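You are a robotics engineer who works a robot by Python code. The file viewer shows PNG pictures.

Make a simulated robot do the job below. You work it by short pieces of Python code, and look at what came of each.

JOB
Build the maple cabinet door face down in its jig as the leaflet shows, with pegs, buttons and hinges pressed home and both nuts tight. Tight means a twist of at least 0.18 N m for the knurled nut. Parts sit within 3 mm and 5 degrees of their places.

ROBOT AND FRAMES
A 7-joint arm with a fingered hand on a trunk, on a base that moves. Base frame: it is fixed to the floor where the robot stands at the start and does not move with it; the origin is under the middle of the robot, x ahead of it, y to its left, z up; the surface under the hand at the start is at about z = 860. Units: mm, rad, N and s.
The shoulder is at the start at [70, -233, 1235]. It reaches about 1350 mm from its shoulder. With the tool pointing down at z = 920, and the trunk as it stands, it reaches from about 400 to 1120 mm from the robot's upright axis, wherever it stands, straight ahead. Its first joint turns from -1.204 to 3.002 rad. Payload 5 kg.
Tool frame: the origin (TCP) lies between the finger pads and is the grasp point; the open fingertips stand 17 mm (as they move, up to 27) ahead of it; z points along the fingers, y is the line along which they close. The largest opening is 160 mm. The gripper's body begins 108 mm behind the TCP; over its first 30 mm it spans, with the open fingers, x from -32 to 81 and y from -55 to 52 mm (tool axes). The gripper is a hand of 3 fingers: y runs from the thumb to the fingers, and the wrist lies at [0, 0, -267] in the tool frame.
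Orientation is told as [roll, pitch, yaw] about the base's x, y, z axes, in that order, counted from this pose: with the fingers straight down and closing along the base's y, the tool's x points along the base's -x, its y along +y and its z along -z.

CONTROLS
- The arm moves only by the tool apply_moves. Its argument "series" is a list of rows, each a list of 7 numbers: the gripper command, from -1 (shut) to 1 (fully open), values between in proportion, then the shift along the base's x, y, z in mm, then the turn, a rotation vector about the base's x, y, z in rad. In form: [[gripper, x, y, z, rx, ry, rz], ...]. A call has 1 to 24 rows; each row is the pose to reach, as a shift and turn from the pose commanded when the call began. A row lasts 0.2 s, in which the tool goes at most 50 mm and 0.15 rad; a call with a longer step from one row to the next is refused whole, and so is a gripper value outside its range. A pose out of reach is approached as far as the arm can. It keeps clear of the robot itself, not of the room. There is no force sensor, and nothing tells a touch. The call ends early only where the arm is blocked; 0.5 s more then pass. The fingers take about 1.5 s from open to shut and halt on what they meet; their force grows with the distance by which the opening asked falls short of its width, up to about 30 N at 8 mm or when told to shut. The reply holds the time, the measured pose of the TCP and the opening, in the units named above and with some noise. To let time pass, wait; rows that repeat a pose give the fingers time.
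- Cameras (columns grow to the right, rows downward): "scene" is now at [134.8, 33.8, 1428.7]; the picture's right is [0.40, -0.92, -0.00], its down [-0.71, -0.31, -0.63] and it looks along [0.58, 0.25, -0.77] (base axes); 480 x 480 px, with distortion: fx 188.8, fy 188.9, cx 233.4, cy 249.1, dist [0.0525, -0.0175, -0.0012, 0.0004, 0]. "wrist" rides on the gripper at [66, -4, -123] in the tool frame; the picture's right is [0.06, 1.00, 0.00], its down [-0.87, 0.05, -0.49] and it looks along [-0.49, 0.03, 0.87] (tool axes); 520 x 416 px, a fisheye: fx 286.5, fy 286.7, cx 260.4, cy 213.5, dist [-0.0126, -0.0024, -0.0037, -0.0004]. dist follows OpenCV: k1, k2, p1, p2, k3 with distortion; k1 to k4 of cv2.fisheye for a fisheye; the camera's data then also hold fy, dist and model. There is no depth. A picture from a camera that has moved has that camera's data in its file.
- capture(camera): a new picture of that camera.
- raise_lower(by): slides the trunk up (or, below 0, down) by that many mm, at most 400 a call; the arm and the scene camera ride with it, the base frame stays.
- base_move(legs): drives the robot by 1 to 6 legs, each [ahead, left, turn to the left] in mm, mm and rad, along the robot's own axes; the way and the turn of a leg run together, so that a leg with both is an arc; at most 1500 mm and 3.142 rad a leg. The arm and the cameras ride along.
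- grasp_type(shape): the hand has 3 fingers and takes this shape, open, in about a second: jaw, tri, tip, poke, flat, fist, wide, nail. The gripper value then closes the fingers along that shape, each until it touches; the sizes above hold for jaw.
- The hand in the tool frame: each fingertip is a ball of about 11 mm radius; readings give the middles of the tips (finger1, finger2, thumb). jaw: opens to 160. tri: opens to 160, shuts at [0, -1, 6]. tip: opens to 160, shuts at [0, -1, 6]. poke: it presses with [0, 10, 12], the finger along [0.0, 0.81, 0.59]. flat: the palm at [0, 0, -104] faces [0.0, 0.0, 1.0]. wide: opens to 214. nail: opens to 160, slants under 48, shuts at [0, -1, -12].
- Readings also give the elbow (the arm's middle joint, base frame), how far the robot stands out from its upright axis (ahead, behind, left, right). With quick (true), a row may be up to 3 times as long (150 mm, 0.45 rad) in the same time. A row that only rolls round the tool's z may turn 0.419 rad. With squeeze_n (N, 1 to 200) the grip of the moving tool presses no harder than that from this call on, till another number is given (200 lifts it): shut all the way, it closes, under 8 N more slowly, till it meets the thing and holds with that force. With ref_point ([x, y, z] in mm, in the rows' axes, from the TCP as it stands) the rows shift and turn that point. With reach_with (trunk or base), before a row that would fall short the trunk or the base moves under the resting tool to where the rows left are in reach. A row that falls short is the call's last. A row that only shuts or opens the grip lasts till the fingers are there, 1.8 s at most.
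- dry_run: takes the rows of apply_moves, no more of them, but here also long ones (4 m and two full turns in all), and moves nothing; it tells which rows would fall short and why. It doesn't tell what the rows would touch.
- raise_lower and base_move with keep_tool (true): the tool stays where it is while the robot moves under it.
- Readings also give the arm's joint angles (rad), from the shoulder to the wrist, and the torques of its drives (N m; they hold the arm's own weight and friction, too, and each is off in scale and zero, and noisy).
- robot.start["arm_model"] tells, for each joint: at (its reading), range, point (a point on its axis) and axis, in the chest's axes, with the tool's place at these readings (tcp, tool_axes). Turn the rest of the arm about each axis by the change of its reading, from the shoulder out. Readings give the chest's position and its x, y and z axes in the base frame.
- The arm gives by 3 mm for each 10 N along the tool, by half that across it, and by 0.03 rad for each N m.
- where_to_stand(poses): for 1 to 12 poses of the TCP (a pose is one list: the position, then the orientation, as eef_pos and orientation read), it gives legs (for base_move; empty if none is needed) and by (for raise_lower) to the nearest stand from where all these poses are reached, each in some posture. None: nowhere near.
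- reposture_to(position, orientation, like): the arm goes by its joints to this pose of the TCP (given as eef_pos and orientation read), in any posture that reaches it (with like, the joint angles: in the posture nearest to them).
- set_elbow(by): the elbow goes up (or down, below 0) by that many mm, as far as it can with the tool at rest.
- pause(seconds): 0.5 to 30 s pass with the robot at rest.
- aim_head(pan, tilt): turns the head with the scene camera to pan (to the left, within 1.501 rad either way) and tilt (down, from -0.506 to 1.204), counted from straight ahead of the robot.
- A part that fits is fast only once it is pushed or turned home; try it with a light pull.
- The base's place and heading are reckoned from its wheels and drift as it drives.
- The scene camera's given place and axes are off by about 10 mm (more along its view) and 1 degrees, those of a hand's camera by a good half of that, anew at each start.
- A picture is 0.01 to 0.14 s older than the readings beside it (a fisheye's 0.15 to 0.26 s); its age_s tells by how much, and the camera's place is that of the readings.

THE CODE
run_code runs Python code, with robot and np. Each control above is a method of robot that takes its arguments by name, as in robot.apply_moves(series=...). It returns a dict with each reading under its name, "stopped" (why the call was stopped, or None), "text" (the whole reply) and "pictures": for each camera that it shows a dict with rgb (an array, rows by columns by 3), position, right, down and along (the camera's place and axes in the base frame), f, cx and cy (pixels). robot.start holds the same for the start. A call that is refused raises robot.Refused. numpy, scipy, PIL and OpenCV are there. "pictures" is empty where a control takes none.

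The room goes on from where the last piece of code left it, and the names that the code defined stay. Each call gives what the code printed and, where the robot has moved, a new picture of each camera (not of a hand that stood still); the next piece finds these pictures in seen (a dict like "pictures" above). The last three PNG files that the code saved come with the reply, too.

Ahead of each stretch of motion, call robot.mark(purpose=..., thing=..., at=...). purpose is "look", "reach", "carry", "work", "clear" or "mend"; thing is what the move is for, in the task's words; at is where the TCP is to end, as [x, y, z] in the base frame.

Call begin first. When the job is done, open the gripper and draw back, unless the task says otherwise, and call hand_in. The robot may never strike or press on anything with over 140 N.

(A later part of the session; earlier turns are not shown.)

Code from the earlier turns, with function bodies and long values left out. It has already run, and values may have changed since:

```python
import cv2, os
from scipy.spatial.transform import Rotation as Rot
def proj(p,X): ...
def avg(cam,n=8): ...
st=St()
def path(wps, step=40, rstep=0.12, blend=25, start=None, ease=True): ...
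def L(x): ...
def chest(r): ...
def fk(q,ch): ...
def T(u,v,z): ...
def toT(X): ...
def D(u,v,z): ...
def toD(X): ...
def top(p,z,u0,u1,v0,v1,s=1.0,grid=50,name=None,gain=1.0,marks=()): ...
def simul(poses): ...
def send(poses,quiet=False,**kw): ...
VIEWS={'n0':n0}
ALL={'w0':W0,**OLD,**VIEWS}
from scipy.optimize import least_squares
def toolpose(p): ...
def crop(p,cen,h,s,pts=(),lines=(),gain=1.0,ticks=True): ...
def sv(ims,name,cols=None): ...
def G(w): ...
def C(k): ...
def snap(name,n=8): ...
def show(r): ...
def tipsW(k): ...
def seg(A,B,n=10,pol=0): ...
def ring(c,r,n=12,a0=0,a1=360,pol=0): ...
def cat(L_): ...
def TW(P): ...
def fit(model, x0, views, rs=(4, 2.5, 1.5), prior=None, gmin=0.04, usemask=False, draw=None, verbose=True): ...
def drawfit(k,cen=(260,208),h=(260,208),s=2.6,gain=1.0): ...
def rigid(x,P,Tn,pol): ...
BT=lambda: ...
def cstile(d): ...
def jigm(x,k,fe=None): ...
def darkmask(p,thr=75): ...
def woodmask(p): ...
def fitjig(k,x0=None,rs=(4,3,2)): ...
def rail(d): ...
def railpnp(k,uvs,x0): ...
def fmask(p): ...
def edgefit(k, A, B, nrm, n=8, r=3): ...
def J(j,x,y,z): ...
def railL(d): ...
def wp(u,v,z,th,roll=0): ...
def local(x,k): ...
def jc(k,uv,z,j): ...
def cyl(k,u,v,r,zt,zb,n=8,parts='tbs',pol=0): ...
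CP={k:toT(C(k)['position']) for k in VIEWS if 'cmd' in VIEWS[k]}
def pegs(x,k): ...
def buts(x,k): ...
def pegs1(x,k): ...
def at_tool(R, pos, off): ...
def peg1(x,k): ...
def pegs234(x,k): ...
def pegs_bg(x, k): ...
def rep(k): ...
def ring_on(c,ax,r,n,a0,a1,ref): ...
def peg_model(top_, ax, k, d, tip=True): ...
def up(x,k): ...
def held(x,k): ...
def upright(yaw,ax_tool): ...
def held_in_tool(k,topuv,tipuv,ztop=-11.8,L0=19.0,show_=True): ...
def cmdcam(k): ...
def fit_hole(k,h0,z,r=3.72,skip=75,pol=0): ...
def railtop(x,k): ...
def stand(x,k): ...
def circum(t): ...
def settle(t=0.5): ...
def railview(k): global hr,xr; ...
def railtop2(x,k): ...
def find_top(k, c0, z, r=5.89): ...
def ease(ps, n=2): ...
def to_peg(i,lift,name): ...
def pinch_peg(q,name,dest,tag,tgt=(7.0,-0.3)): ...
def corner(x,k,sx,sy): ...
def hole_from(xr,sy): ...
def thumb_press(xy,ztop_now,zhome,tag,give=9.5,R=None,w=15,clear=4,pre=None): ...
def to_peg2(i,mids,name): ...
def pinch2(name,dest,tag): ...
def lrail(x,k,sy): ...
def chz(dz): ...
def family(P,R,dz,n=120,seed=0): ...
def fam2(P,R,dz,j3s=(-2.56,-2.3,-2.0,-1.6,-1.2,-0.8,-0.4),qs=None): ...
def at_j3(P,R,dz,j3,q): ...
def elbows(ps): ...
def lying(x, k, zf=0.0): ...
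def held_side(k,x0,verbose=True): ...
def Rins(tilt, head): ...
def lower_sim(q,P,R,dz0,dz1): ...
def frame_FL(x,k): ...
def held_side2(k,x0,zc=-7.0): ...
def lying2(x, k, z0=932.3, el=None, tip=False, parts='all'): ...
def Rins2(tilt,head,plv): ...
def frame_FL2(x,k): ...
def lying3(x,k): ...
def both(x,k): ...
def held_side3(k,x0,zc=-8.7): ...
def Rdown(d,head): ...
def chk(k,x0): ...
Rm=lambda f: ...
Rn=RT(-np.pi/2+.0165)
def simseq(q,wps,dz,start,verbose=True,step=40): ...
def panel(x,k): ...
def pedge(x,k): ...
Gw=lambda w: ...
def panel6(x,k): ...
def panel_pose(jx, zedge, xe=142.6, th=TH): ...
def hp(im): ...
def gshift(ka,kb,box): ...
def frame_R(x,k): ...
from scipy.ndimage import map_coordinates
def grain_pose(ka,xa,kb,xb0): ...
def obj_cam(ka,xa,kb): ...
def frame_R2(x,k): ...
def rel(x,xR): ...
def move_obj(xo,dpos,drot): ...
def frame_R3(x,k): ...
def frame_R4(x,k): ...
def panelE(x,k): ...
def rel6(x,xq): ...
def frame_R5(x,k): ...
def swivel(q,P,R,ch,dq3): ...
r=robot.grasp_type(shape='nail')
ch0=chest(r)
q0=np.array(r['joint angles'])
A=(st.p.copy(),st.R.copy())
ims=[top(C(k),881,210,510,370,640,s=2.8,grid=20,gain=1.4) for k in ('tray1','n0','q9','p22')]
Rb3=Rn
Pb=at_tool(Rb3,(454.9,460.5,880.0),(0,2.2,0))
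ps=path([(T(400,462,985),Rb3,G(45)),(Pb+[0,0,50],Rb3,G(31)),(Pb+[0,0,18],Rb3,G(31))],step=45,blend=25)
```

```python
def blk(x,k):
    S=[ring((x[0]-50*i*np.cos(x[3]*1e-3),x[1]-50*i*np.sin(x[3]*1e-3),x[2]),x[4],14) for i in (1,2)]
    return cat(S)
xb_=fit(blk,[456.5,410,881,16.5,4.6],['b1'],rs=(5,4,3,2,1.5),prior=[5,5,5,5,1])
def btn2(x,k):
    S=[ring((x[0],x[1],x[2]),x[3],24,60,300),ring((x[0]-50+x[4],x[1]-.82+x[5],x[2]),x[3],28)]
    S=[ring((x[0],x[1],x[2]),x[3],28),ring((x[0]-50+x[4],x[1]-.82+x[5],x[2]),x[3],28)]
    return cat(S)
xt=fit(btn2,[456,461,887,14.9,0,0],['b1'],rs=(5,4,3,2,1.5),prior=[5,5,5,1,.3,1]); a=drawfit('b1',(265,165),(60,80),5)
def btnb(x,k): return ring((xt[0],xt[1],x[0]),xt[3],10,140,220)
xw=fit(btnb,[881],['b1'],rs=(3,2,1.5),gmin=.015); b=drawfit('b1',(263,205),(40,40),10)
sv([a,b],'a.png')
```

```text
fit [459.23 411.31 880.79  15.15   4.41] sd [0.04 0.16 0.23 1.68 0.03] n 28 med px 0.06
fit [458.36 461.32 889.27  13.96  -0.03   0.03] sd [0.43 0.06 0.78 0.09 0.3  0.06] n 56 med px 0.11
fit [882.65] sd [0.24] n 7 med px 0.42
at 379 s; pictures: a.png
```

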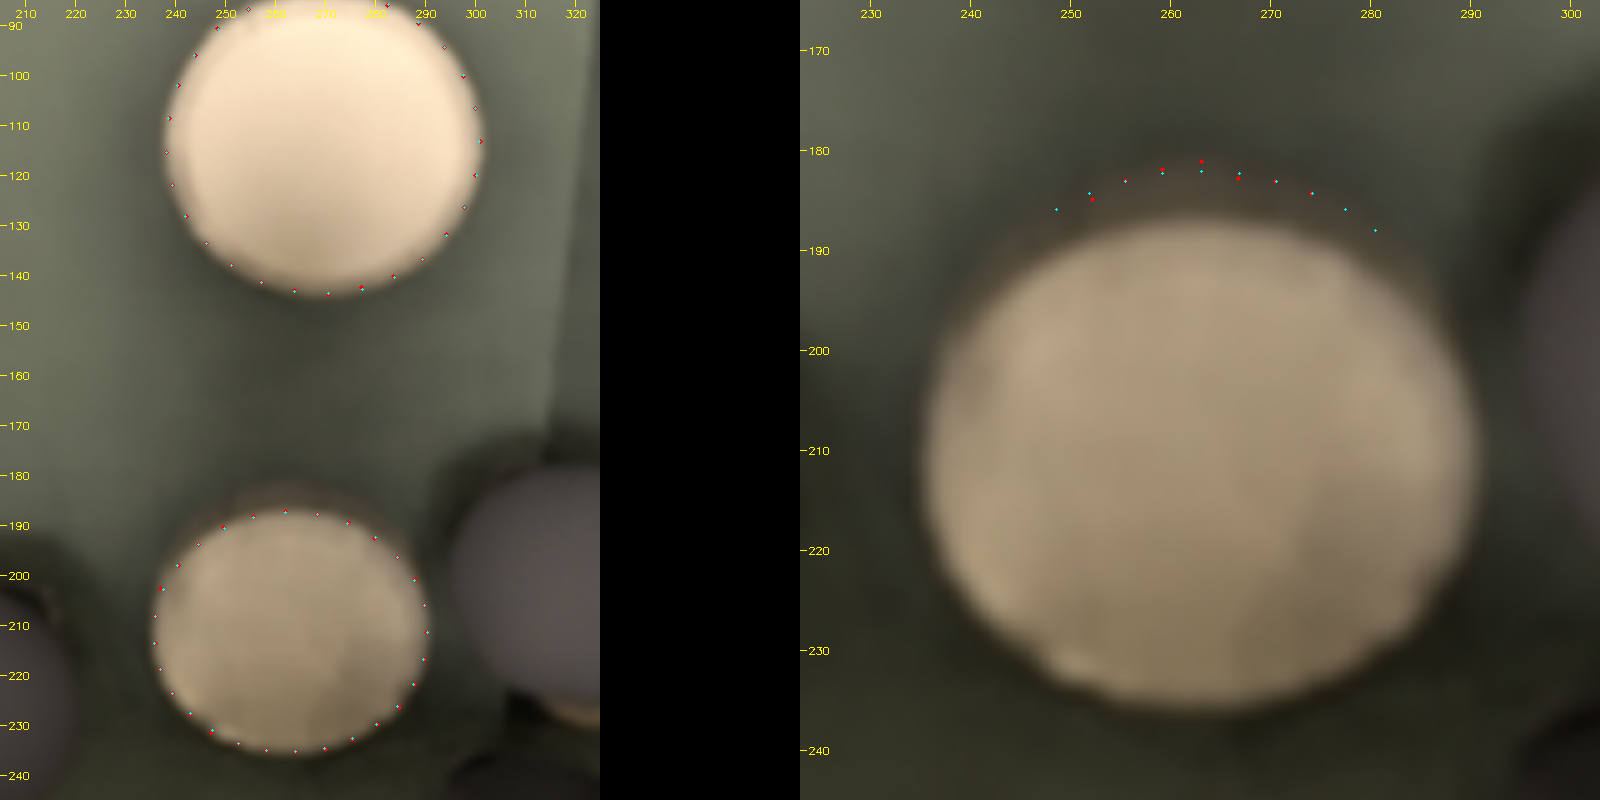

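```python
Pb=at_tool(Rb3,(458.2,461.3,879.3),(0,2.3,0))
send([(Pb+[0,0,11],Rb3,G(31)),(Pb+[0,0,4],Rb3,G(30)),(Pb,Rb3,G(28))],quiet=True); show(settle()); p=snap('b2'); CP['b2']=toT(C('b2')['position'])
xb2=fit(lambda x,k: cat([ring((x[0]-50*i*np.cos(x[3]*1e-3),x[1]-50*i*np.sin(x[3]*1e-3),x[2]),x[4],14) for i in (1,2)]),xb_,['b2'],rs=(5,4,3,2,1.5),prior=[5,5,5,5,.02])
xt2=fit(btn2,xt,['b2'],rs=(5,4,3,2,1.5),prior=[5,5,5,.02,.05,.05]); a=drawfit('b2',(262,215),(75,70),5)
P,R=toolpose(VIEWS['b2']); print('btn tool',R.T@(T(*xt2[:3])-P)); print(tipsW('b2')-[xt2[0],xt2[1],xb2[2]])
sv([a,crop(C('b2'),(262,225),(60,60),6,gain=1.8)],'a.png')
```

```text
t 380.8 cmd [458.24 459.   879.3 ] read-cmd [-3.8  0.2  1.4] fk-cmd [-5.6 -3.3 26.7] rot [-0.  1. -3.] w 26.6 elb 481.0 q [ 2.38  0.8  -2.42  1.79 -1.25  0.47  1.97] tq [38.61, -17.83, 16.16, -5.71, 0.29, 0.05, 0.23]
b2 cam-cmd [-4.57 -0.98  0.78] read-cmd [-3.81  0.24  1.4 ] fk-cmd [-5.61 -3.32 26.7 ] tips [[14.7, 23.7, -12.3], [-15.7, 23.9, -12.1], [0.2, -25.6, -12.3]] w 26.6
fit [459.5  410.93 880.68  15.71   4.42] sd [0.05 0.18 0.26 2.16 0.02] n 19 med px 0.06
fit [458.63 461.59 888.87  13.96  -0.02  -0.58] sd [0.07 0.05 0.14 0.02 0.05 0.06] n 54 med px 0.15
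btn tool [-0.43  2.59 -9.57]
[[-15.44  20.89  10.94]
 [ 14.95  21.53  10.74]
 [ -0.22 -28.2   10.9 ]]
at 381 s; pictures: scene, wrist, a.png
```

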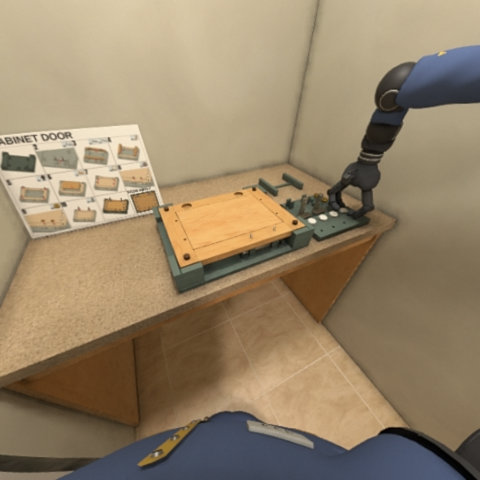

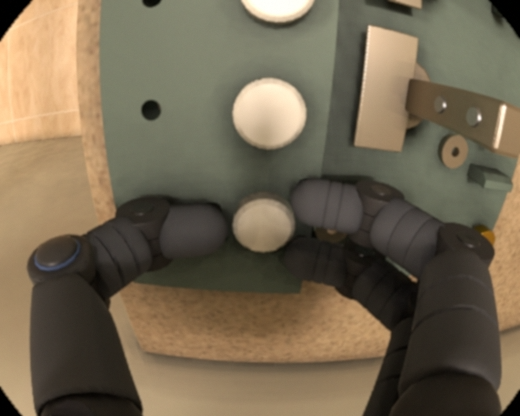

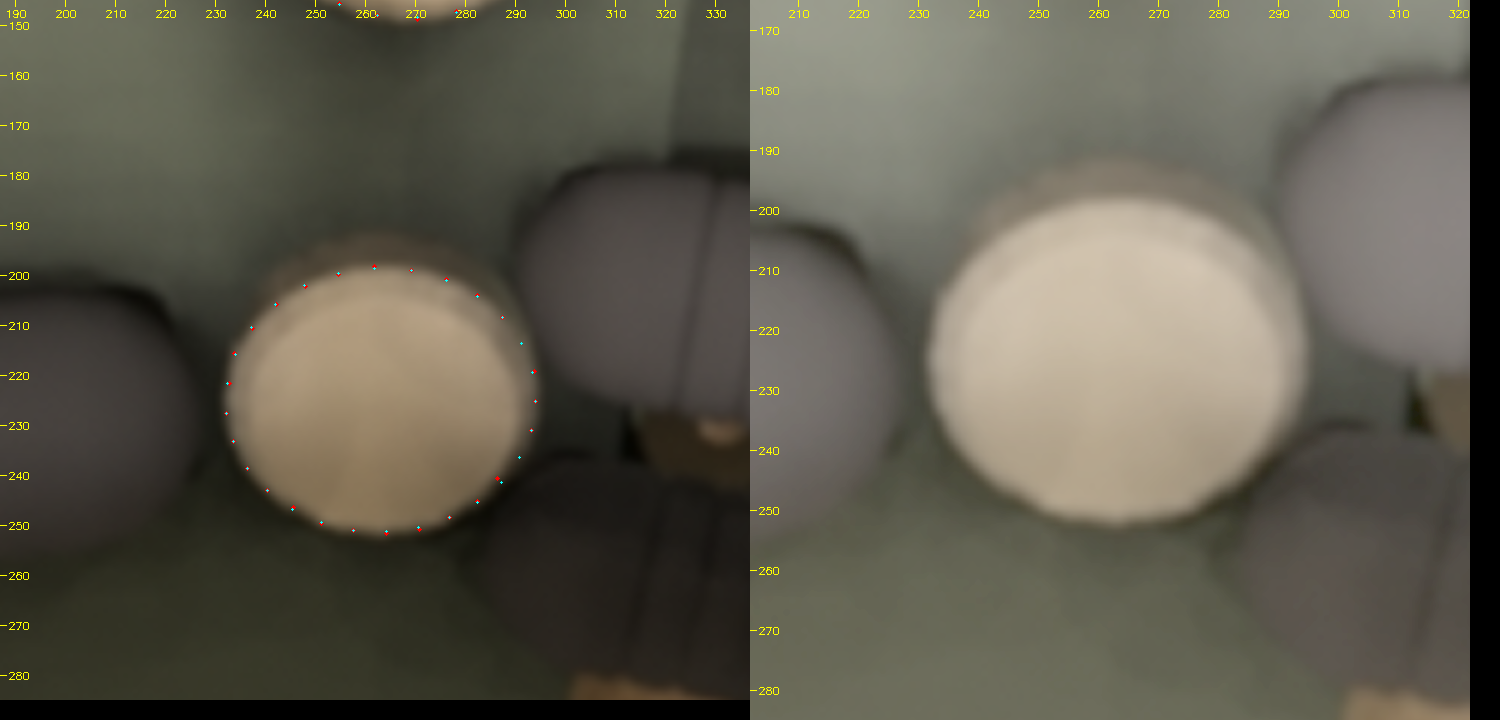

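```python
P1=st.p.copy()
send([(P1,Rb3,G(15))]*3,squeeze_n=10); p=snap('b3')
robot.mark(purpose='carry',thing='first button',at=L(T(177,495,936)))
send([(P1+[0,0,d],Rb3,G(15)) for d in (4,10)],quiet=True); show(settle()); p=snap('b4')
def held_disc(k,x0,r=13.96,zp=3,a0=0,a1=360,verbose=True):
    # x: centre of the rim in the tool frame, tilt about tool x, y (mrad)
    P,R=toolpose(VIEWS[k])
    def m(x,k):
        Ro=Rot.from_rotvec([x[3]*1e-3,x[4]*1e-3,0]).as_matrix(); P_,T_,pol=ring((0,0,0),r,36,a0,a1)
        return toT((P_@Ro.T+x[:3])@R.T+P),toD(T_@Ro.T@R.T),pol
    return fit(m,x0,[k],rs=(4,3,2,1.5),prior=[5,5,zp,60,60],verbose=verbose)
d3=held_disc('b3',[-.4,2.4,-9.5,0,0]); a=drawfit('b3',(262,225),(45,45),7,gain=1.5)
d4=held_disc('b4',d3); b=drawfit('b4',(262,225),(45,45),7,gain=1.5); sv([a,b],'a.png')
```

```text
t 381.9 cmd [458.24 459.   879.3 ] read-cmd [-3.6 -0.4  1.1] fk-cmd [-6.2 -2.6 26.2] rot [ 0. -1. -3.] w 20.1 elb 481.0 q [ 2.38  0.8  -2.42  1.79 -1.25  0.47  1.97] tq [39.53, -17.27, 16.3, -5.52, -0.26, 0.26, 0.25]
b3 cam-cmd [-4.07 -0.9  -0.19] read-cmd [-3.6  -0.36  1.1 ] fk-cmd [-6.21 -2.62 26.16] tips [[14.9, 19.0, -13.0], [-14.9, 18.5, -13.6], [0.1, -20.8, -13.4]] w 20.1
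t 383.4 cmd [458.24 459.   889.3 ] read-cmd [-3.5  0.2 -1.3] fk-cmd [-5.6 -2.4 25.2] rot [-1.  1. -3.] w 17.6 elb 478.0 q [ 2.39  0.79 -2.42  1.78 -1.26  0.48  1.96] tq [41.09, -18.5, 17.84, -6.54, 0.02, 0.18, 0.23]
b4 cam-cmd [-3.27  0.08 -0.32] read-cmd [-3.49  0.24 -1.3 ] fk-cmd [-5.59 -2.35 25.21] tips [[15.7, 19.5, -11.7], [-15.2, 19.1, -10.6], [0.1, -20.8, -13.4]] w 17.6
fit [  -4.67    1.63   -3.72   24.55 -127.26] sd [ 0.5   0.08  0.8  19.64 19.04] n 31 med px 0.26
fit [  -4.82    2.01   -2.04   52.77 -153.74] sd [ 0.52  0.08  0.87 19.74 23.35] n 30 med px 0.28
at 383 s; pictures: scene, wrist, a.png
```

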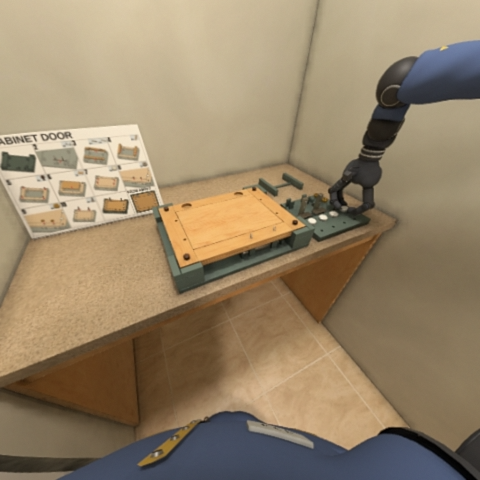

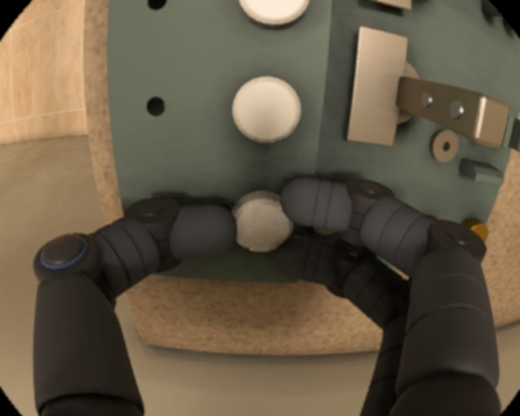

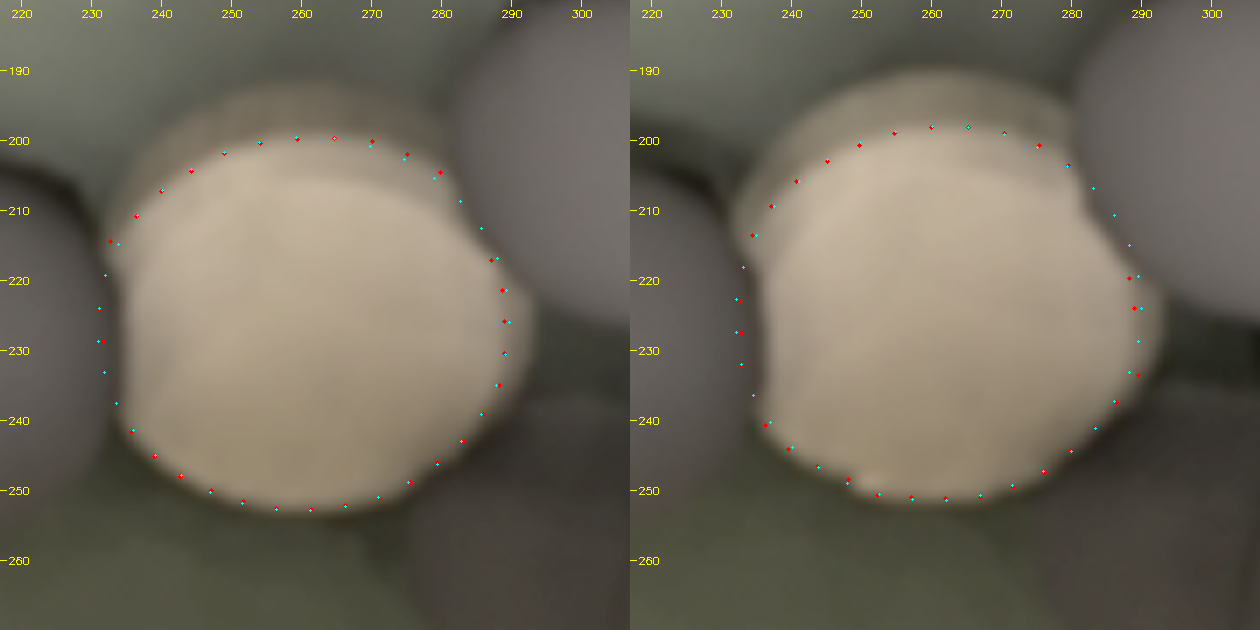

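```python
def disc_pts(g):
    r,h,r2,h2=g
    return cat([ring((0,0,0),r,14,-58,26),ring((0,0,0),r,14,158,238),ring((0,0,0),r,3,84,100),ring((0,0,h),r,12,-50,18),ring((0,0,-h2),r2,12,-50,20)])
def disc_fit(k,x0,g,prior,rs=(2.5,2,1.5),geo=False,verbose=True):
    P,R=toolpose(VIEWS[k])
    def m(x,k):
        Ro=Rot.from_rotvec([x[3]*1e-3,x[4]*1e-3,0]).as_matrix(); P_,T_,pol=disc_pts(x[5:] if geo else g)
        return toT((P_@Ro.T+x[:3])@R.T+P),toD(T_@Ro.T@R.T),pol
    return fit(m,np.r_[x0,g] if geo else x0,[k],rs=rs,prior=prior,gmin=.015,verbose=verbose)
xg=disc_fit('b2',[-.43,2.59,-9.57,0,0],[13.96,7.5,11.6,2.3],[2,2,.01,.01,.01,1,2,1,.01],geo=True); a=drawfit('b2',(262,222),(38,38),8,gain=1.5)
GB=xg[5:]
d2=disc_fit('b2',xg[:5],GB,[3,3,2,100,100])
d3=disc_fit('b3',[-1,1.8,-9.5,0,0],GB,[3,3,2,100,100],rs=(3,2.5,2,1.5)); b=drawfit('b3',(262,222),(38,38),8,gain=1.5)
d4=disc_fit('b4',d3,GB,[3,3,2,100,100],rs=(3,2.5,2,1.5)); c=drawfit('b4',(262,222),(38,38),8,gain=1.5)
sv([a,b,c],'a.png')
```

```text
fit [-0.45  2.71 -9.57  0.   -0.   13.98  6.55 12.36  2.3 ] sd [0.04 0.05 0.01 0.01 0.01 0.03 0.18 0.07 0.01] n 55 med px 0.17
fit [-0.57  2.73 -9.33 17.26 -6.02] sd [0.2  0.05 0.35 9.76 6.76] n 55 med px 0.15
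fit [  0.48   1.83 -12.12  35.57  20.06] sd [0.19 0.05 0.33 9.14 5.97] n 53 med px 0.16
fit [  1.53   1.97 -12.61  65.41  46.22] sd [ 0.29  0.07  0.51 11.68  7.53] n 53 med px 0.28
at 383 s; pictures: a.png
```

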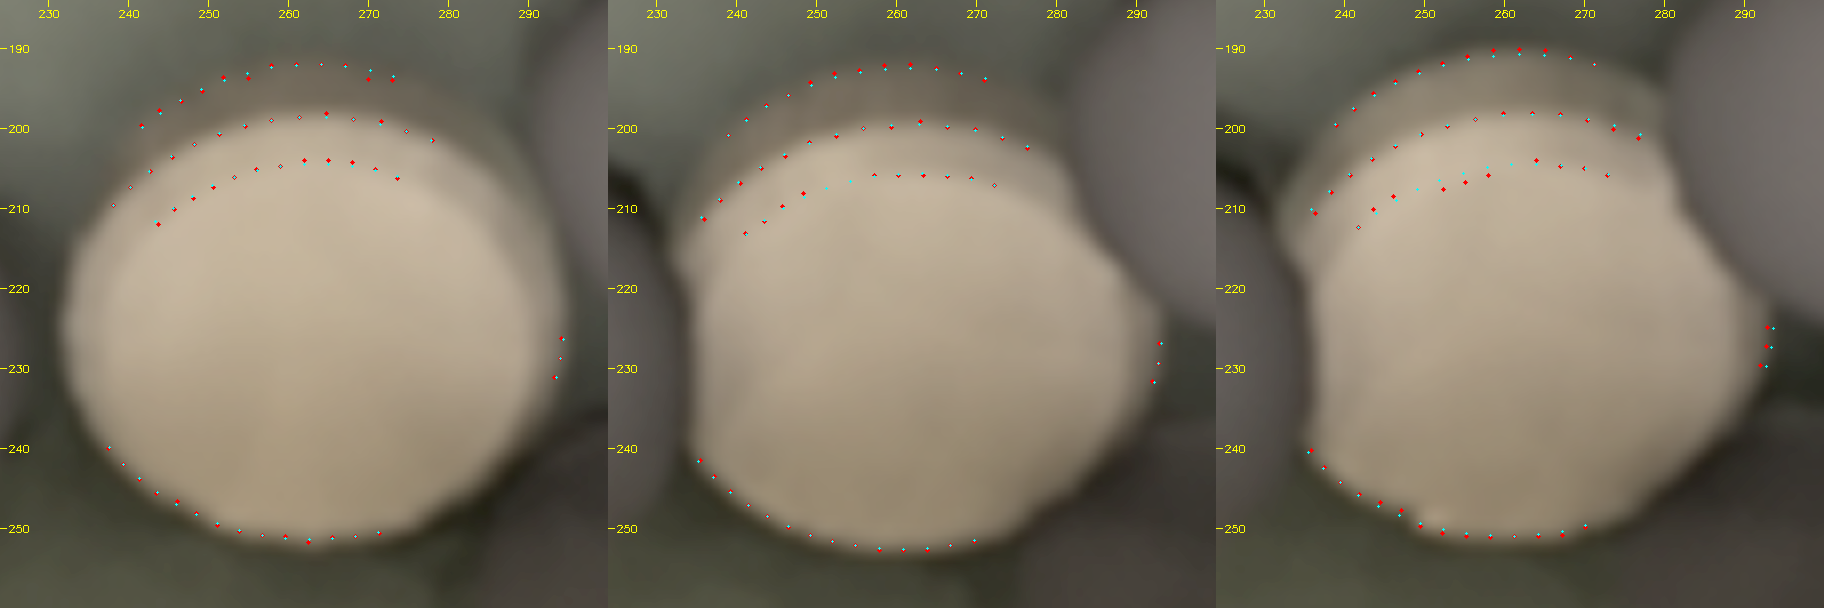

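```python
P1=st.p.copy()
send([(P1+[0,0,d],Rb3,G(15)) for d in (8,18,28)],quiet=True); show(settle()); p=snap('b5',16)
GB2=np.array([13.98,7.9,12.36,2.3])
d3=disc_fit('b3',[-.7,1.8,-9.4,0,0],GB,[3,3,.01,100,100],rs=(2,1.5))
d4=disc_fit('b4',[-.7,1.9,-8.4,30,0],GB2,[3,3,.3,100,100],rs=(2,1.5)); b=drawfit('b4',(262,222),(38,38),10,gain=1.5)
d5=disc_fit('b5',[-.7,1.9,-8.4,30,0],GB2,[3,3,.3,100,100],rs=(2,1.5)); c=drawfit('b5',(262,222),(38,38),10,gain=1.5)
sv([b,c],'a.png')
```

```text
t 385.0 cmd [458.24 459.   917.3 ] read-cmd [-2.7  0.4  0. ] fk-cmd [-5.9 -2.  26.1] rot [-1.  1. -3.] w 17.1 elb 476.0 q [ 2.42  0.78 -2.42  1.77 -1.29  0.51  1.94] tq [40.53, -19.1, 17.44, -6.87, 0.03, 0.22, 0.17]
b5 cam-cmd [-3.47  0.08 -0.38] read-cmd [-2.7   0.38  0.  ] fk-cmd [-5.85 -2.03 26.11] tips [[15.7, 19.5, -11.7], [-14.1, 18.8, -12.6], [0.2, -20.4, -13.2]] w 17.1
fit [ -1.13   1.81  -9.4   45.17 -17.15] sd [ 0.05  0.07  0.01 11.58  5.8 ] n 53 med px 0.24
fit [-0.38  2.07 -9.51 46.13 -7.4 ] sd [ 0.18  0.05  0.32 10.13  5.95] n 51 med px 0.15
fit [ -0.03   2.07 -10.14  57.21  14.68] sd [ 0.22  0.06  0.4  12.14  7.01] n 51 med px 0.28
at 385 s; pictures: scene, wrist, a.png
```

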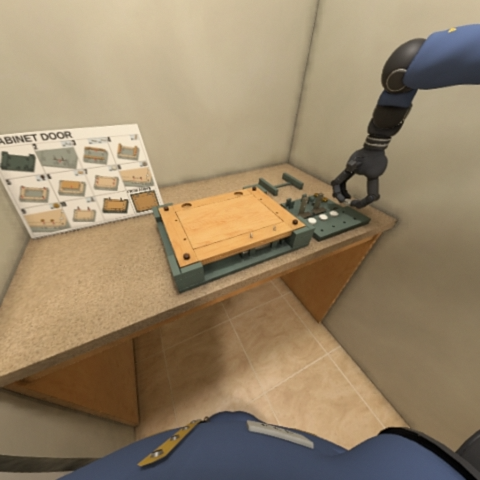

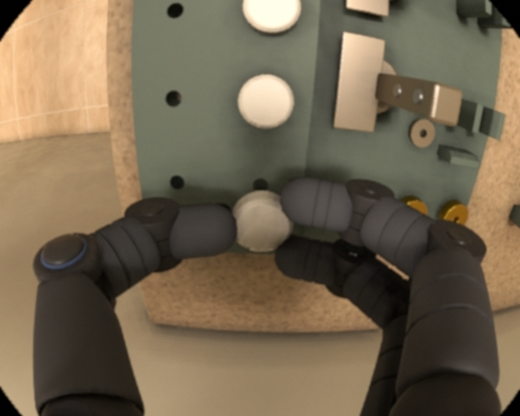

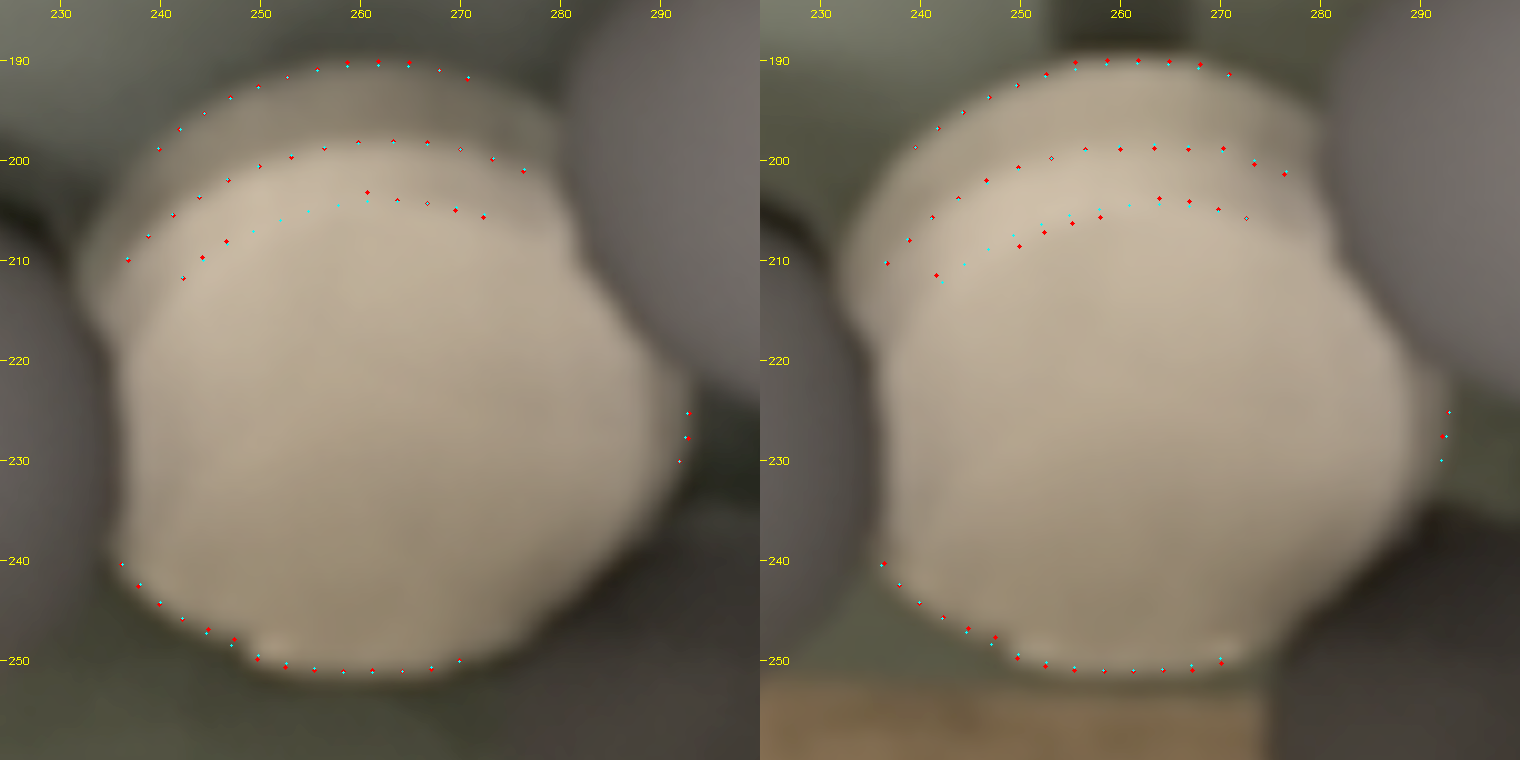

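```python
bc=np.array([-.5,2.0,-9.0]); bax=np.array([0,-.025,1.]); btip=bc+19*bax
HB=[J([25.8,543,16.5,0],sx*152.3,sy*50.1,933) for sx,sy in ((1,-1),(1,1),(-1,-1),(-1,1))]
print(np.round(HB,1))
Rb=upright(-np.pi/2+.0165,-bax/np.linalg.norm(bax)); print(toD(Rb@bax))
Ph=at_tool(Rb,HB[0]+[0,0,24],btip)
P0=st.p.copy()
ps=path([(P0+D(-10,0,45),None,None),(Ph+D(40,-5,8),Rb,None),(Ph,Rb,None)],step=40,blend=22)
robot.mark(purpose='carry',thing='first button',at=L(Ph-[0,0,34]))
send(ps,quiet=True); show(settle()); p=snap('b6',12); CP['b6']=toT(C('b6')['position'])
sv([crop(C('b6'),(260,208),(260,208),1.8,gain=1.1,pts=[T(*h) for h in HB]),crop(C('b6'),(262,210),(45,50),7.5,gain=1.3)],'a.png')
```

```text
[[ 178.9  495.4  933. ]
 [ 177.3  595.6  933. ]
 [-125.7  490.4  933. ]
 [-127.3  590.6  933. ]]
[-0. -0. -1.]
t 388.0 cmd [178.44 493.64 966.96] read-cmd [-3.   0.5  0.2] fk-cmd [-4.2 -3.4 26.3] rot [ 2.  7. -1.] w 17.1 elb 398.0 q [ 2.41  0.57 -2.12  2.02 -1.21  0.57  2.51] tq [40.2, -7.36, 16.02, -8.06, 0.03, 0.19, 0.21]
b6 cam-cmd [-3.86 -0.18  0.54] read-cmd [-2.99  0.52  0.24] fk-cmd [-4.22 -3.44 26.28] tips [[15.7, 19.5, -11.7], [-14.1, 18.8, -12.6], [0.2, -20.4, -13.2]] w 17.1
at 388 s; pictures: scene, wrist, a.png
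```

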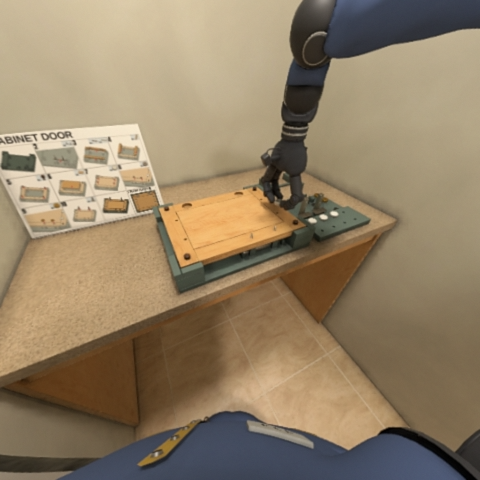

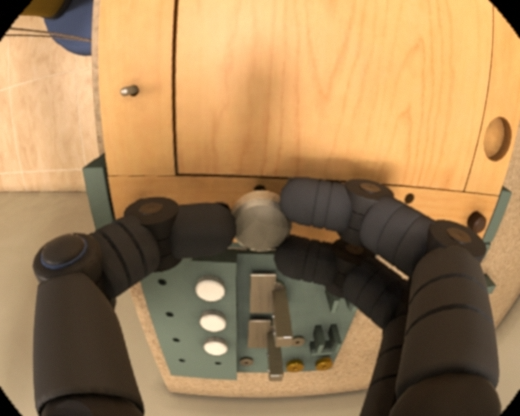

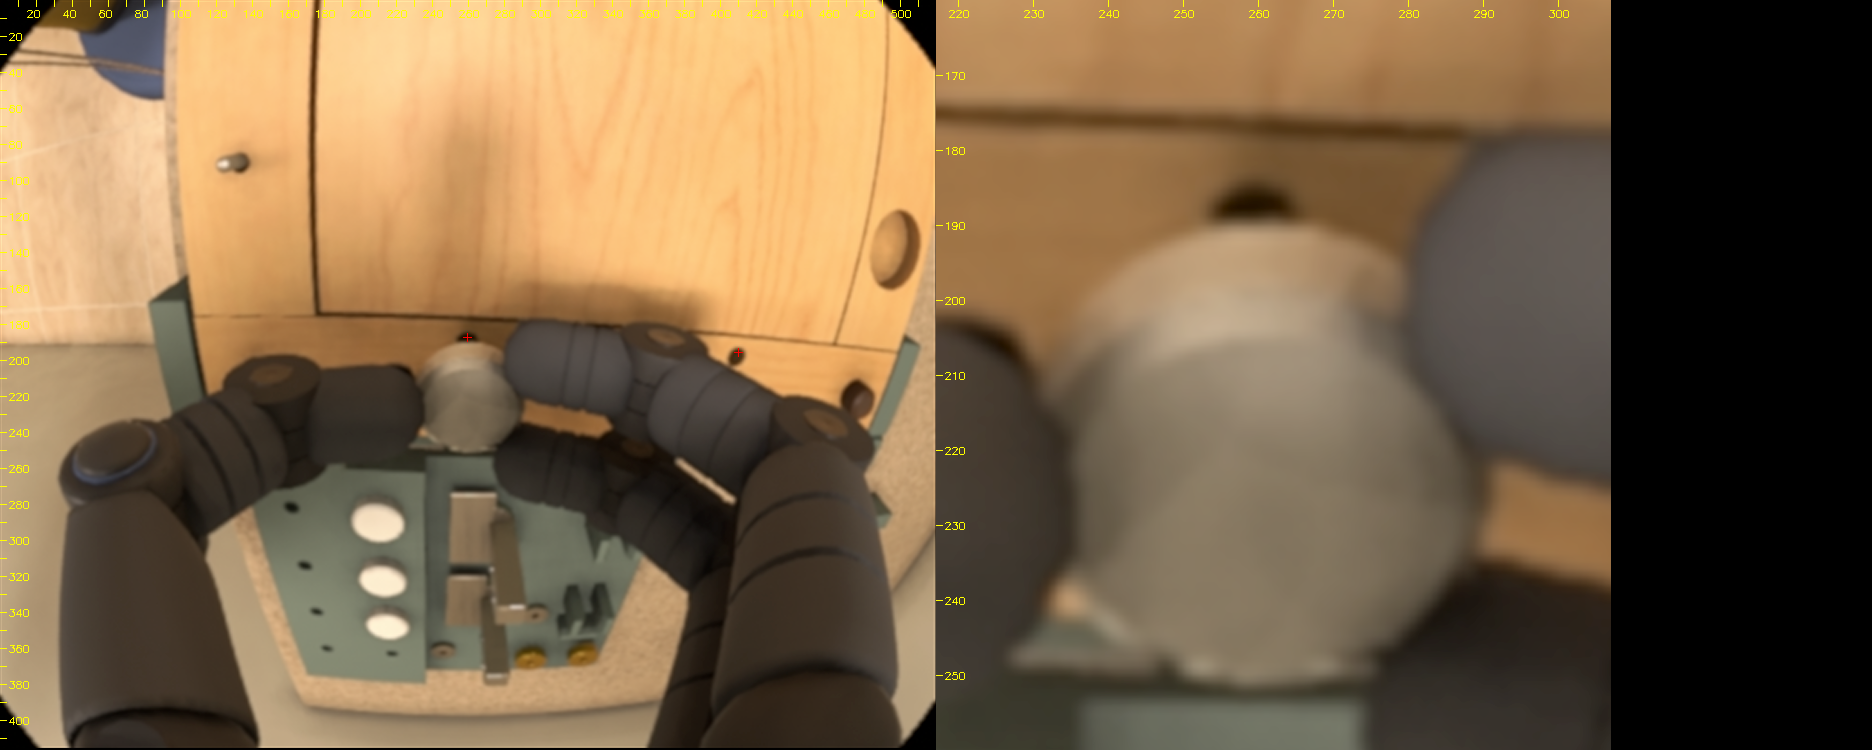

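```python
def frame_B(x,k):
    S=[ring((99.8,122.5,0),17.35,20),ring((152.3,50.1,0),3.52,12),ring((152.3,-50.1,0),3.52,8,110,250),seg((70,-145.47,0),(130,-145.47,0),10),seg((80,145.47,0),(130,145.47,0),8)]
    return rigid([x[0],x[1],x[2],0,0,x[3]],*cat(S))
xB=fit(frame_B,[27,543,933,16.5],['b6'],rs=(4,3,2,1.5),prior=[5,5,3,4]); a=drawfit('b6',(300,150),(220,70),3.6)
hB=J([xB[0],xB[1],xB[3],0],152.3,-50.1,xB[2]); print(hB)
hh=fit(lambda x,k: ring((x[0],x[1],xB[2]),x[2],10,105,255),[hB[0],hB[1],3.52],['b6'],rs=(2,1.5),prior=[3,3,.05]); b=drawfit('b6',(260,190),(20,12),20)
h2=fit_hole('b6',J([xB[0],xB[1],xB[3],0],152.3,50.1,xB[2]),xB[2],r=3.52,skip=0)
def handmask(k,extra=38):
    p=C(k); g=p['rgb'].astype(float); m=((g[...,0]-g[...,2])<0.28*g[...,0]+4)|(g.mean(2)<45)   # not maple
    m=cv2.morphologyEx(m.astype(np.uint8),cv2.MORPH_OPEN,np.ones((7,7),np.uint8))
    if extra: cv2.circle(m,(261,221),extra,1,-1)
    return cv2.dilate(m,np.ones((13,13),np.uint8))>0
def track(ka,xa,kb,xb0=None,rot=1.0,ea=38,eb=38,box=(-187,187,-143,143),rmax=275,verbose=True):
    # xa: frame pose (u,v,z,yaw) in view ka -> 6-dof pose in view kb
    pa,pb=C(ka),C(kb); f=lambda p: cv2.GaussianBlur(hp(p['rgb']),(0,0),.9); A,B=f(pa),f(pb); ma,mb=handmask(ka,ea),handmask(kb,eb)
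    xa6=np.array([xa[0],xa[1],xa[2],0,0,xa[3]]) if len(xa)==4 else np.array(xa); xb0=xa6.copy() if xb0 is None else np.array(xb0,float)
    X,Y=np.meshgrid(np.arange(box[0],box[1],.8),np.arange(box[2],box[3],.8)); Pl=np.stack([X.ravel(),Y.ravel(),0*X.ravel()],1)
    keep=np.ones(len(Pl),bool)
    for cx,cy,r_ in [(sx*166.9,sy*122.9,24) for sx in(1,-1) for sy in(1,-1)]+[(sx*99.8,122.5,24) for sx in (1,-1)]+[(17,-122.9,22),(94,-122.9,22)]+DONE: keep&=np.hypot(Pl[:,0]-cx,Pl[:,1]-cy)>r_
    Pl=Pl[keep]
    W=lambda x: TW(Pl@Rot.from_rotvec(np.array(x[3:])*1e-3).as_matrix().T+x[:3])
    ok=np.ones(len(Pl),bool)
    for p,x,m in ((pa,xa6,ma),(pb,xb0,mb)):
        u=proj(p,W(x)); ok&=(u[:,1]>8)&(u[:,1]<408)&(u[:,0]>8)&(u[:,0]<512)&(np.hypot(u[:,0]-260,u[:,1]-213)<rmax)
        ok&=~m[np.clip(u[:,1].astype(int),0,415),np.clip(u[:,0].astype(int),0,519)]
    Pl=Pl[ok]; cen=Pl.mean(0); a=map_coordinates(A,proj(pa,W(xa6)).T[::-1],order=1); x=xb0.copy()
    for sg in (2.5,1.2,0):
        Bs=cv2.GaussianBlur(B,(0,0),sg) if sg else B; as_=map_coordinates(cv2.GaussianBlur(A,(0,0),sg),proj(pa,W(xa6)).T[::-1],order=1) if sg else a
        sc=.006 if not sg else .003
        def res(x): return np.r_[(map_coordinates(Bs,proj(pb,W(x)).T[::-1],order=1)-as_)/sc]
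        s=least_squares(res,x,loss='cauchy',f_scale=2,x_scale=[1,1,1,10,10,10],max_nfev=15,jac=lambda x:np.stack([(res(x+e)-res(x-e))/(2*e.sum()) for e in np.diag([.1,.1,.1,1,1,1])],1)); x=s.x
    if verbose: print('track',x.round(2),'n',len(Pl),'med',np.median(np.abs(s.fun)).round(2),'rms',(a.std()/.006).round(2))
    return x
DONE=[]
def fpt(x,p): return x[:3]+Rot.from_rotvec(np.array(x[3:])*1e-3).as_matrix()@np.array(p,float)
def floc(x,X):
    x=np.array([x[0],x[1],x[2],0,0,x[3]]) if len(x)==4 else x
    return Rot.from_rotvec(np.array(x[3:])*1e-3).as_matrix().T@(np.array(X)-x[:3])
hl=floc(xB,[hh[0],hh[1],xB[2]]); print('hole local',hl)
d6=disc_fit('b6',[-.5,2,-9,25,0],GB2,[3,3,.3,100,100],rs=(2,1.5)); c=drawfit('b6',(262,222),(38,38),7,gain=1.5)
P,R=toolpose(VIEWS['b6']); print('tip',toT(P+R@btip),'tip-hole',toT(P+R@btip)-[hh[0],hh[1],xB[2]])
sv([a,np.hstack([b,c[:480]])],'a.png',cols=1)
```

```text
fit [ 27.89 542.56 932.17  23.32] sd [0.09 0.11 0.07 0.89] n 57 med px 0.16
[181.31 496.03 932.17]
fit [181.28 495.7    3.54] sd [0.11 0.12 0.05] n 10 med px 0.13
fit [179.42 596.14   3.52] sd [0.1  0.1  0.07] n 14 med px 0.11
hole local [152.26 -50.42   0.  ]
fit [  0.02   1.47 -10.14  65.08  18.44] sd [ 0.23  0.08  0.42 14.26  8.56] n 46 med px 0.32
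tip [178.84 495.44 957.  ] tip-hole [-2.44 -0.27 24.83]
at 388 s; pictures: a.png
```

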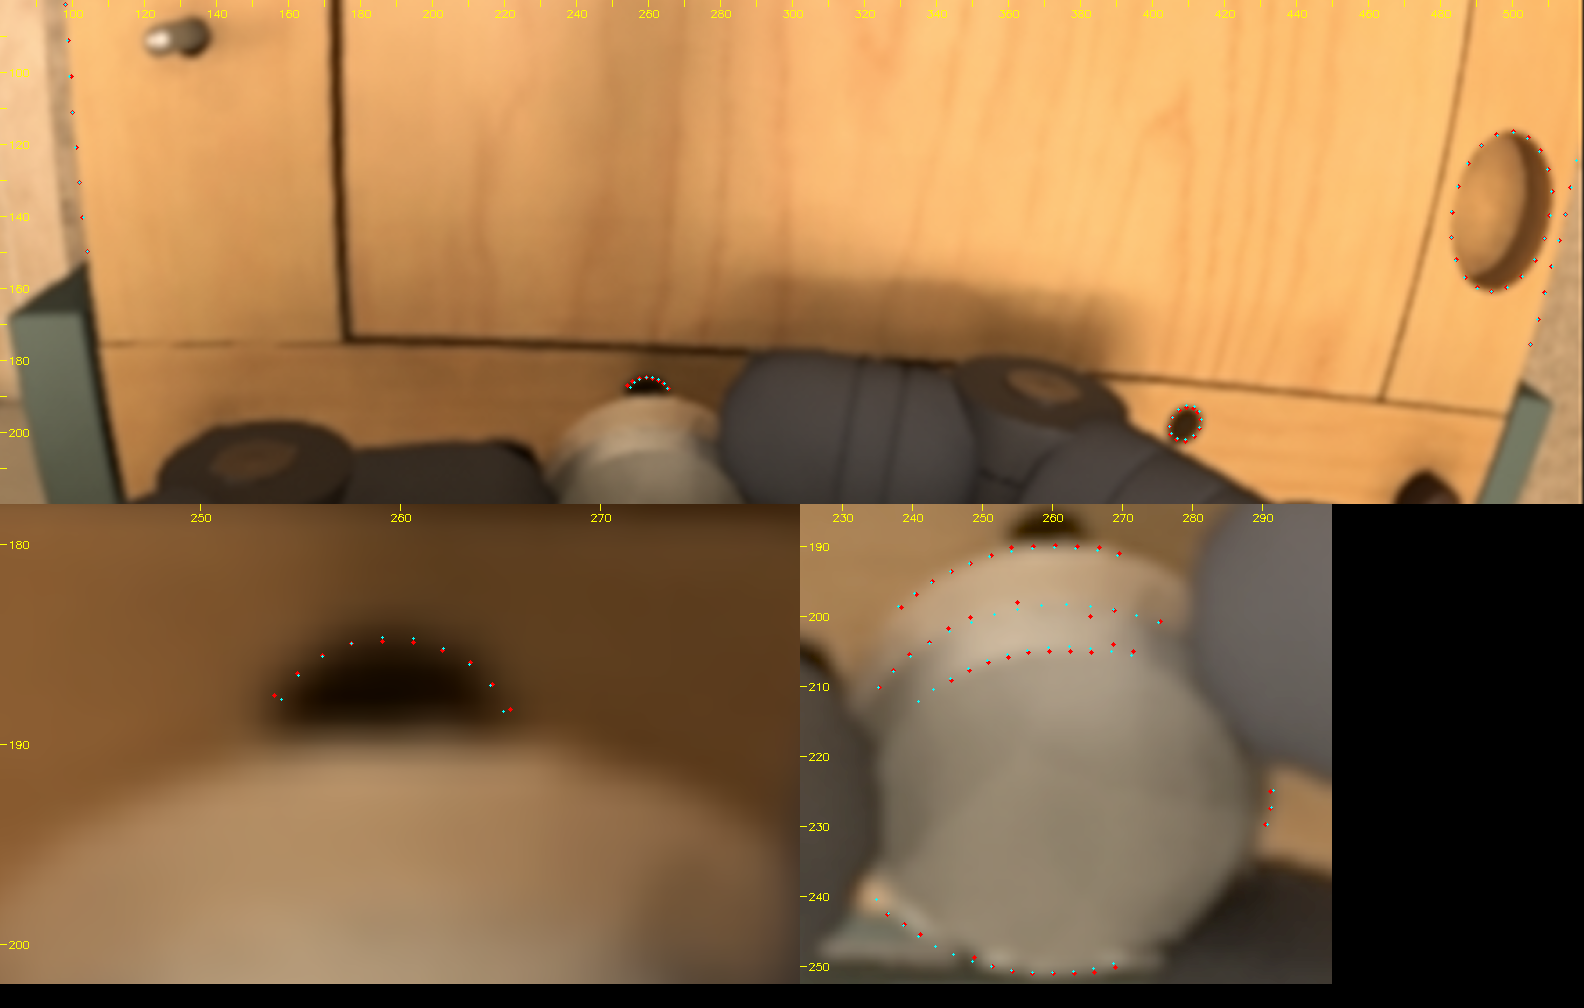

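```python
btip=np.array([-.4,.8,9.7])
def rel_tip(k,xk,hl,tip):
    P,R=toolpose(VIEWS[k]); d=toT(P+R@tip)-fpt(xk,hl); print('tip-hole',d.round(2)); return d
xB6=np.array([xB[0],xB[1],xB[2],0,0,xB[3]]); d=rel_tip('b6',xB6,hl,btip)
P0=st.p.copy(); dl=D(-d[0],-d[1],-d[2]+3.0)
send([(P0+dl*[1,1,.4],Rb,st.g),(P0+dl*[1,1,.8],Rb,st.g),(P0+dl,Rb,st.g)],quiet=True); show(settle()); p=snap('b7',12); CP['b7']=toT(C('b7')['position'])
x7=track('b6',xB6,'b7'); d=rel_tip('b7',x7,hl,btip)
h2=fit_hole('b7',fpt(x7,(152.3,50.1,0)),x7[2],r=3.52,skip=0); print(fpt(x7,(152.3,50.1,0)))
d7=disc_fit('b7',d6,GB2,[3,3,.3,100,100],rs=(2,1.5))
sv([drawfit('b7',(262,222),(38,38),8,gain=1.5),(~handmask('b7'))[...,None]*C('b7')['rgb']],'a.png')
```

```text
tip-hole [-2.52 -1.   25.11]
t 389.4 cmd [180.96 494.64 944.85] read-cmd [-4.1  0.2 -0.3] fk-cmd [-4.7 -3.  26.8] rot [ 2.  7. -1.] w 17.1 elb 403.0 q [ 2.38  0.57 -2.12  2.03 -1.2   0.54  2.52] tq [40.82, -7.19, 16.14, -7.79, 0.14, 0.11, 0.17]
b7 cam-cmd [-3.86 -0.37 -1.23] read-cmd [-4.11  0.19 -0.25] fk-cmd [-4.71 -2.95 26.77] tips [[15.7, 19.5, -11.7], [-14.1, 18.8, -12.6], [0.2, -20.4, -13.2]] w 17.1
track [ 28.15 542.91 933.03  -0.6   -0.39  22.54] n 35685 med 0.38 rms 10.22
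tip-hole [-0.22 -0.23  2.06]
fit [179.57 596.43   3.44] sd [0.14 0.12 0.09] n 14 med px 0.19
[179.28 596.43 933.06]
fit [  0.4    1.6  -10.88  58.11  31.21] sd [ 0.18  0.07  0.33 13.77  6.43] n 49 med px 0.23
at 389 s; pictures: scene, wrist, a.png
```

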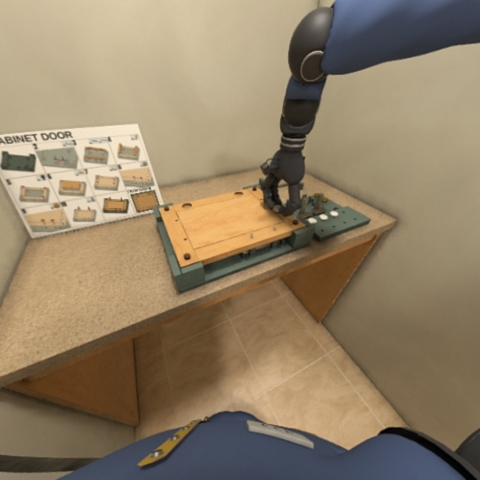

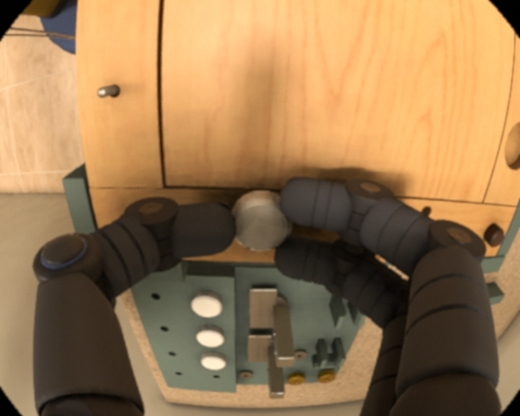

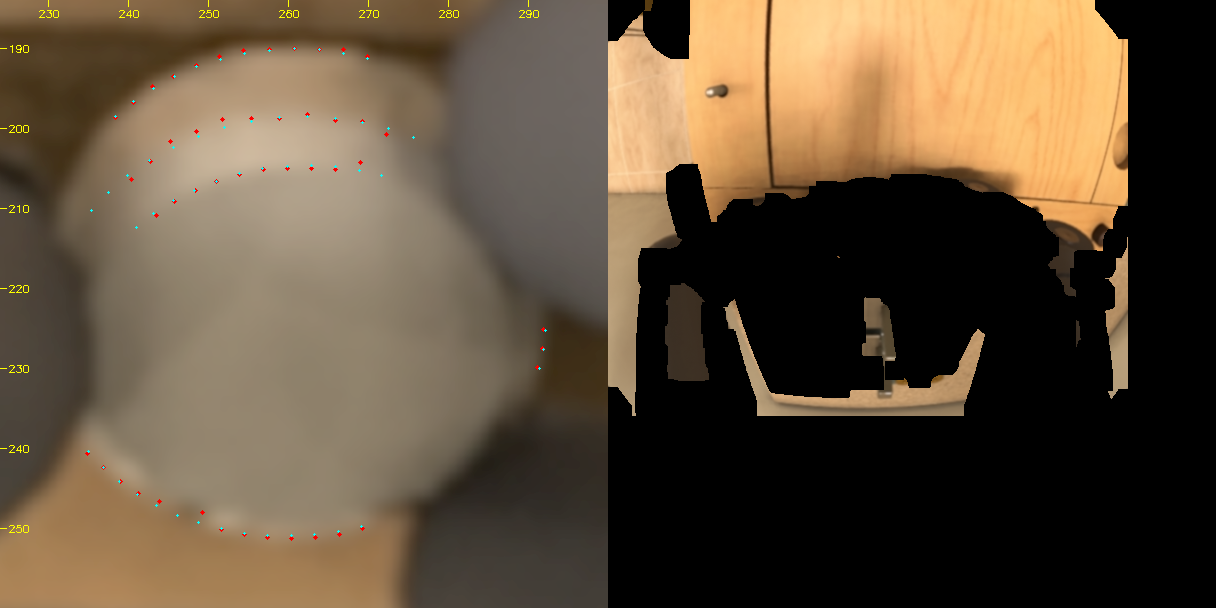

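```python
P0=st.p.copy(); robot.mark(purpose='work',thing='first button',at=L(P0-[0,0,13]))
send([(P0+D(.2,.2,-3),Rb,st.g),(P0+D(.2,.2,-6),Rb,st.g)],quiet=True); show(settle()); p=snap('b8',12); CP['b8']=toT(C('b8')['position'])
x8_=track('b7',x7,'b8'); d=rel_tip('b8',x8_,hl,btip)
d8=disc_fit('b8',d7,GB2,[3,3,.3,100,100],rs=(3,2,1.5))
sv([crop(C(k),(262,222),(38,38),8,gain=1.5) for k in ('b7','b8')],'a.png')
```

```text
t 390.8 cmd [181.16 494.84 938.85] read-cmd [-2.8  1.5  0.4] fk-cmd [-4.2 -3.2 24.9] rot [ 2.  7. -1.] w 17.4 elb 405.0 q [ 2.38  0.57 -2.14  2.04 -1.18  0.53  2.52] tq [40.45, -7.87, 16.47, -8.85, 0.21, -0.52, 0.21]
b8 cam-cmd [-4.07 -1.28  0.02] read-cmd [-2.82  1.48  0.45] fk-cmd [-4.21 -3.18 24.91] tips [[15.7, 19.5, -11.7], [-14.1, 18.8, -12.6], [0.2, -20.4, -13.2]] w 17.4
track [ 27.61 542.29 932.67  -0.1   -1.51  23.68] n 33818 med 0.32 rms 11.3
tip-hole [ 0.46  0.41 -3.73]
fit [  0.34   1.41 -10.83  51.53  33.54] sd [ 0.13  0.08  0.23 13.68  5.63] n 50 med px 0.26
at 391 s; pictures: scene, wrist, a.png
```

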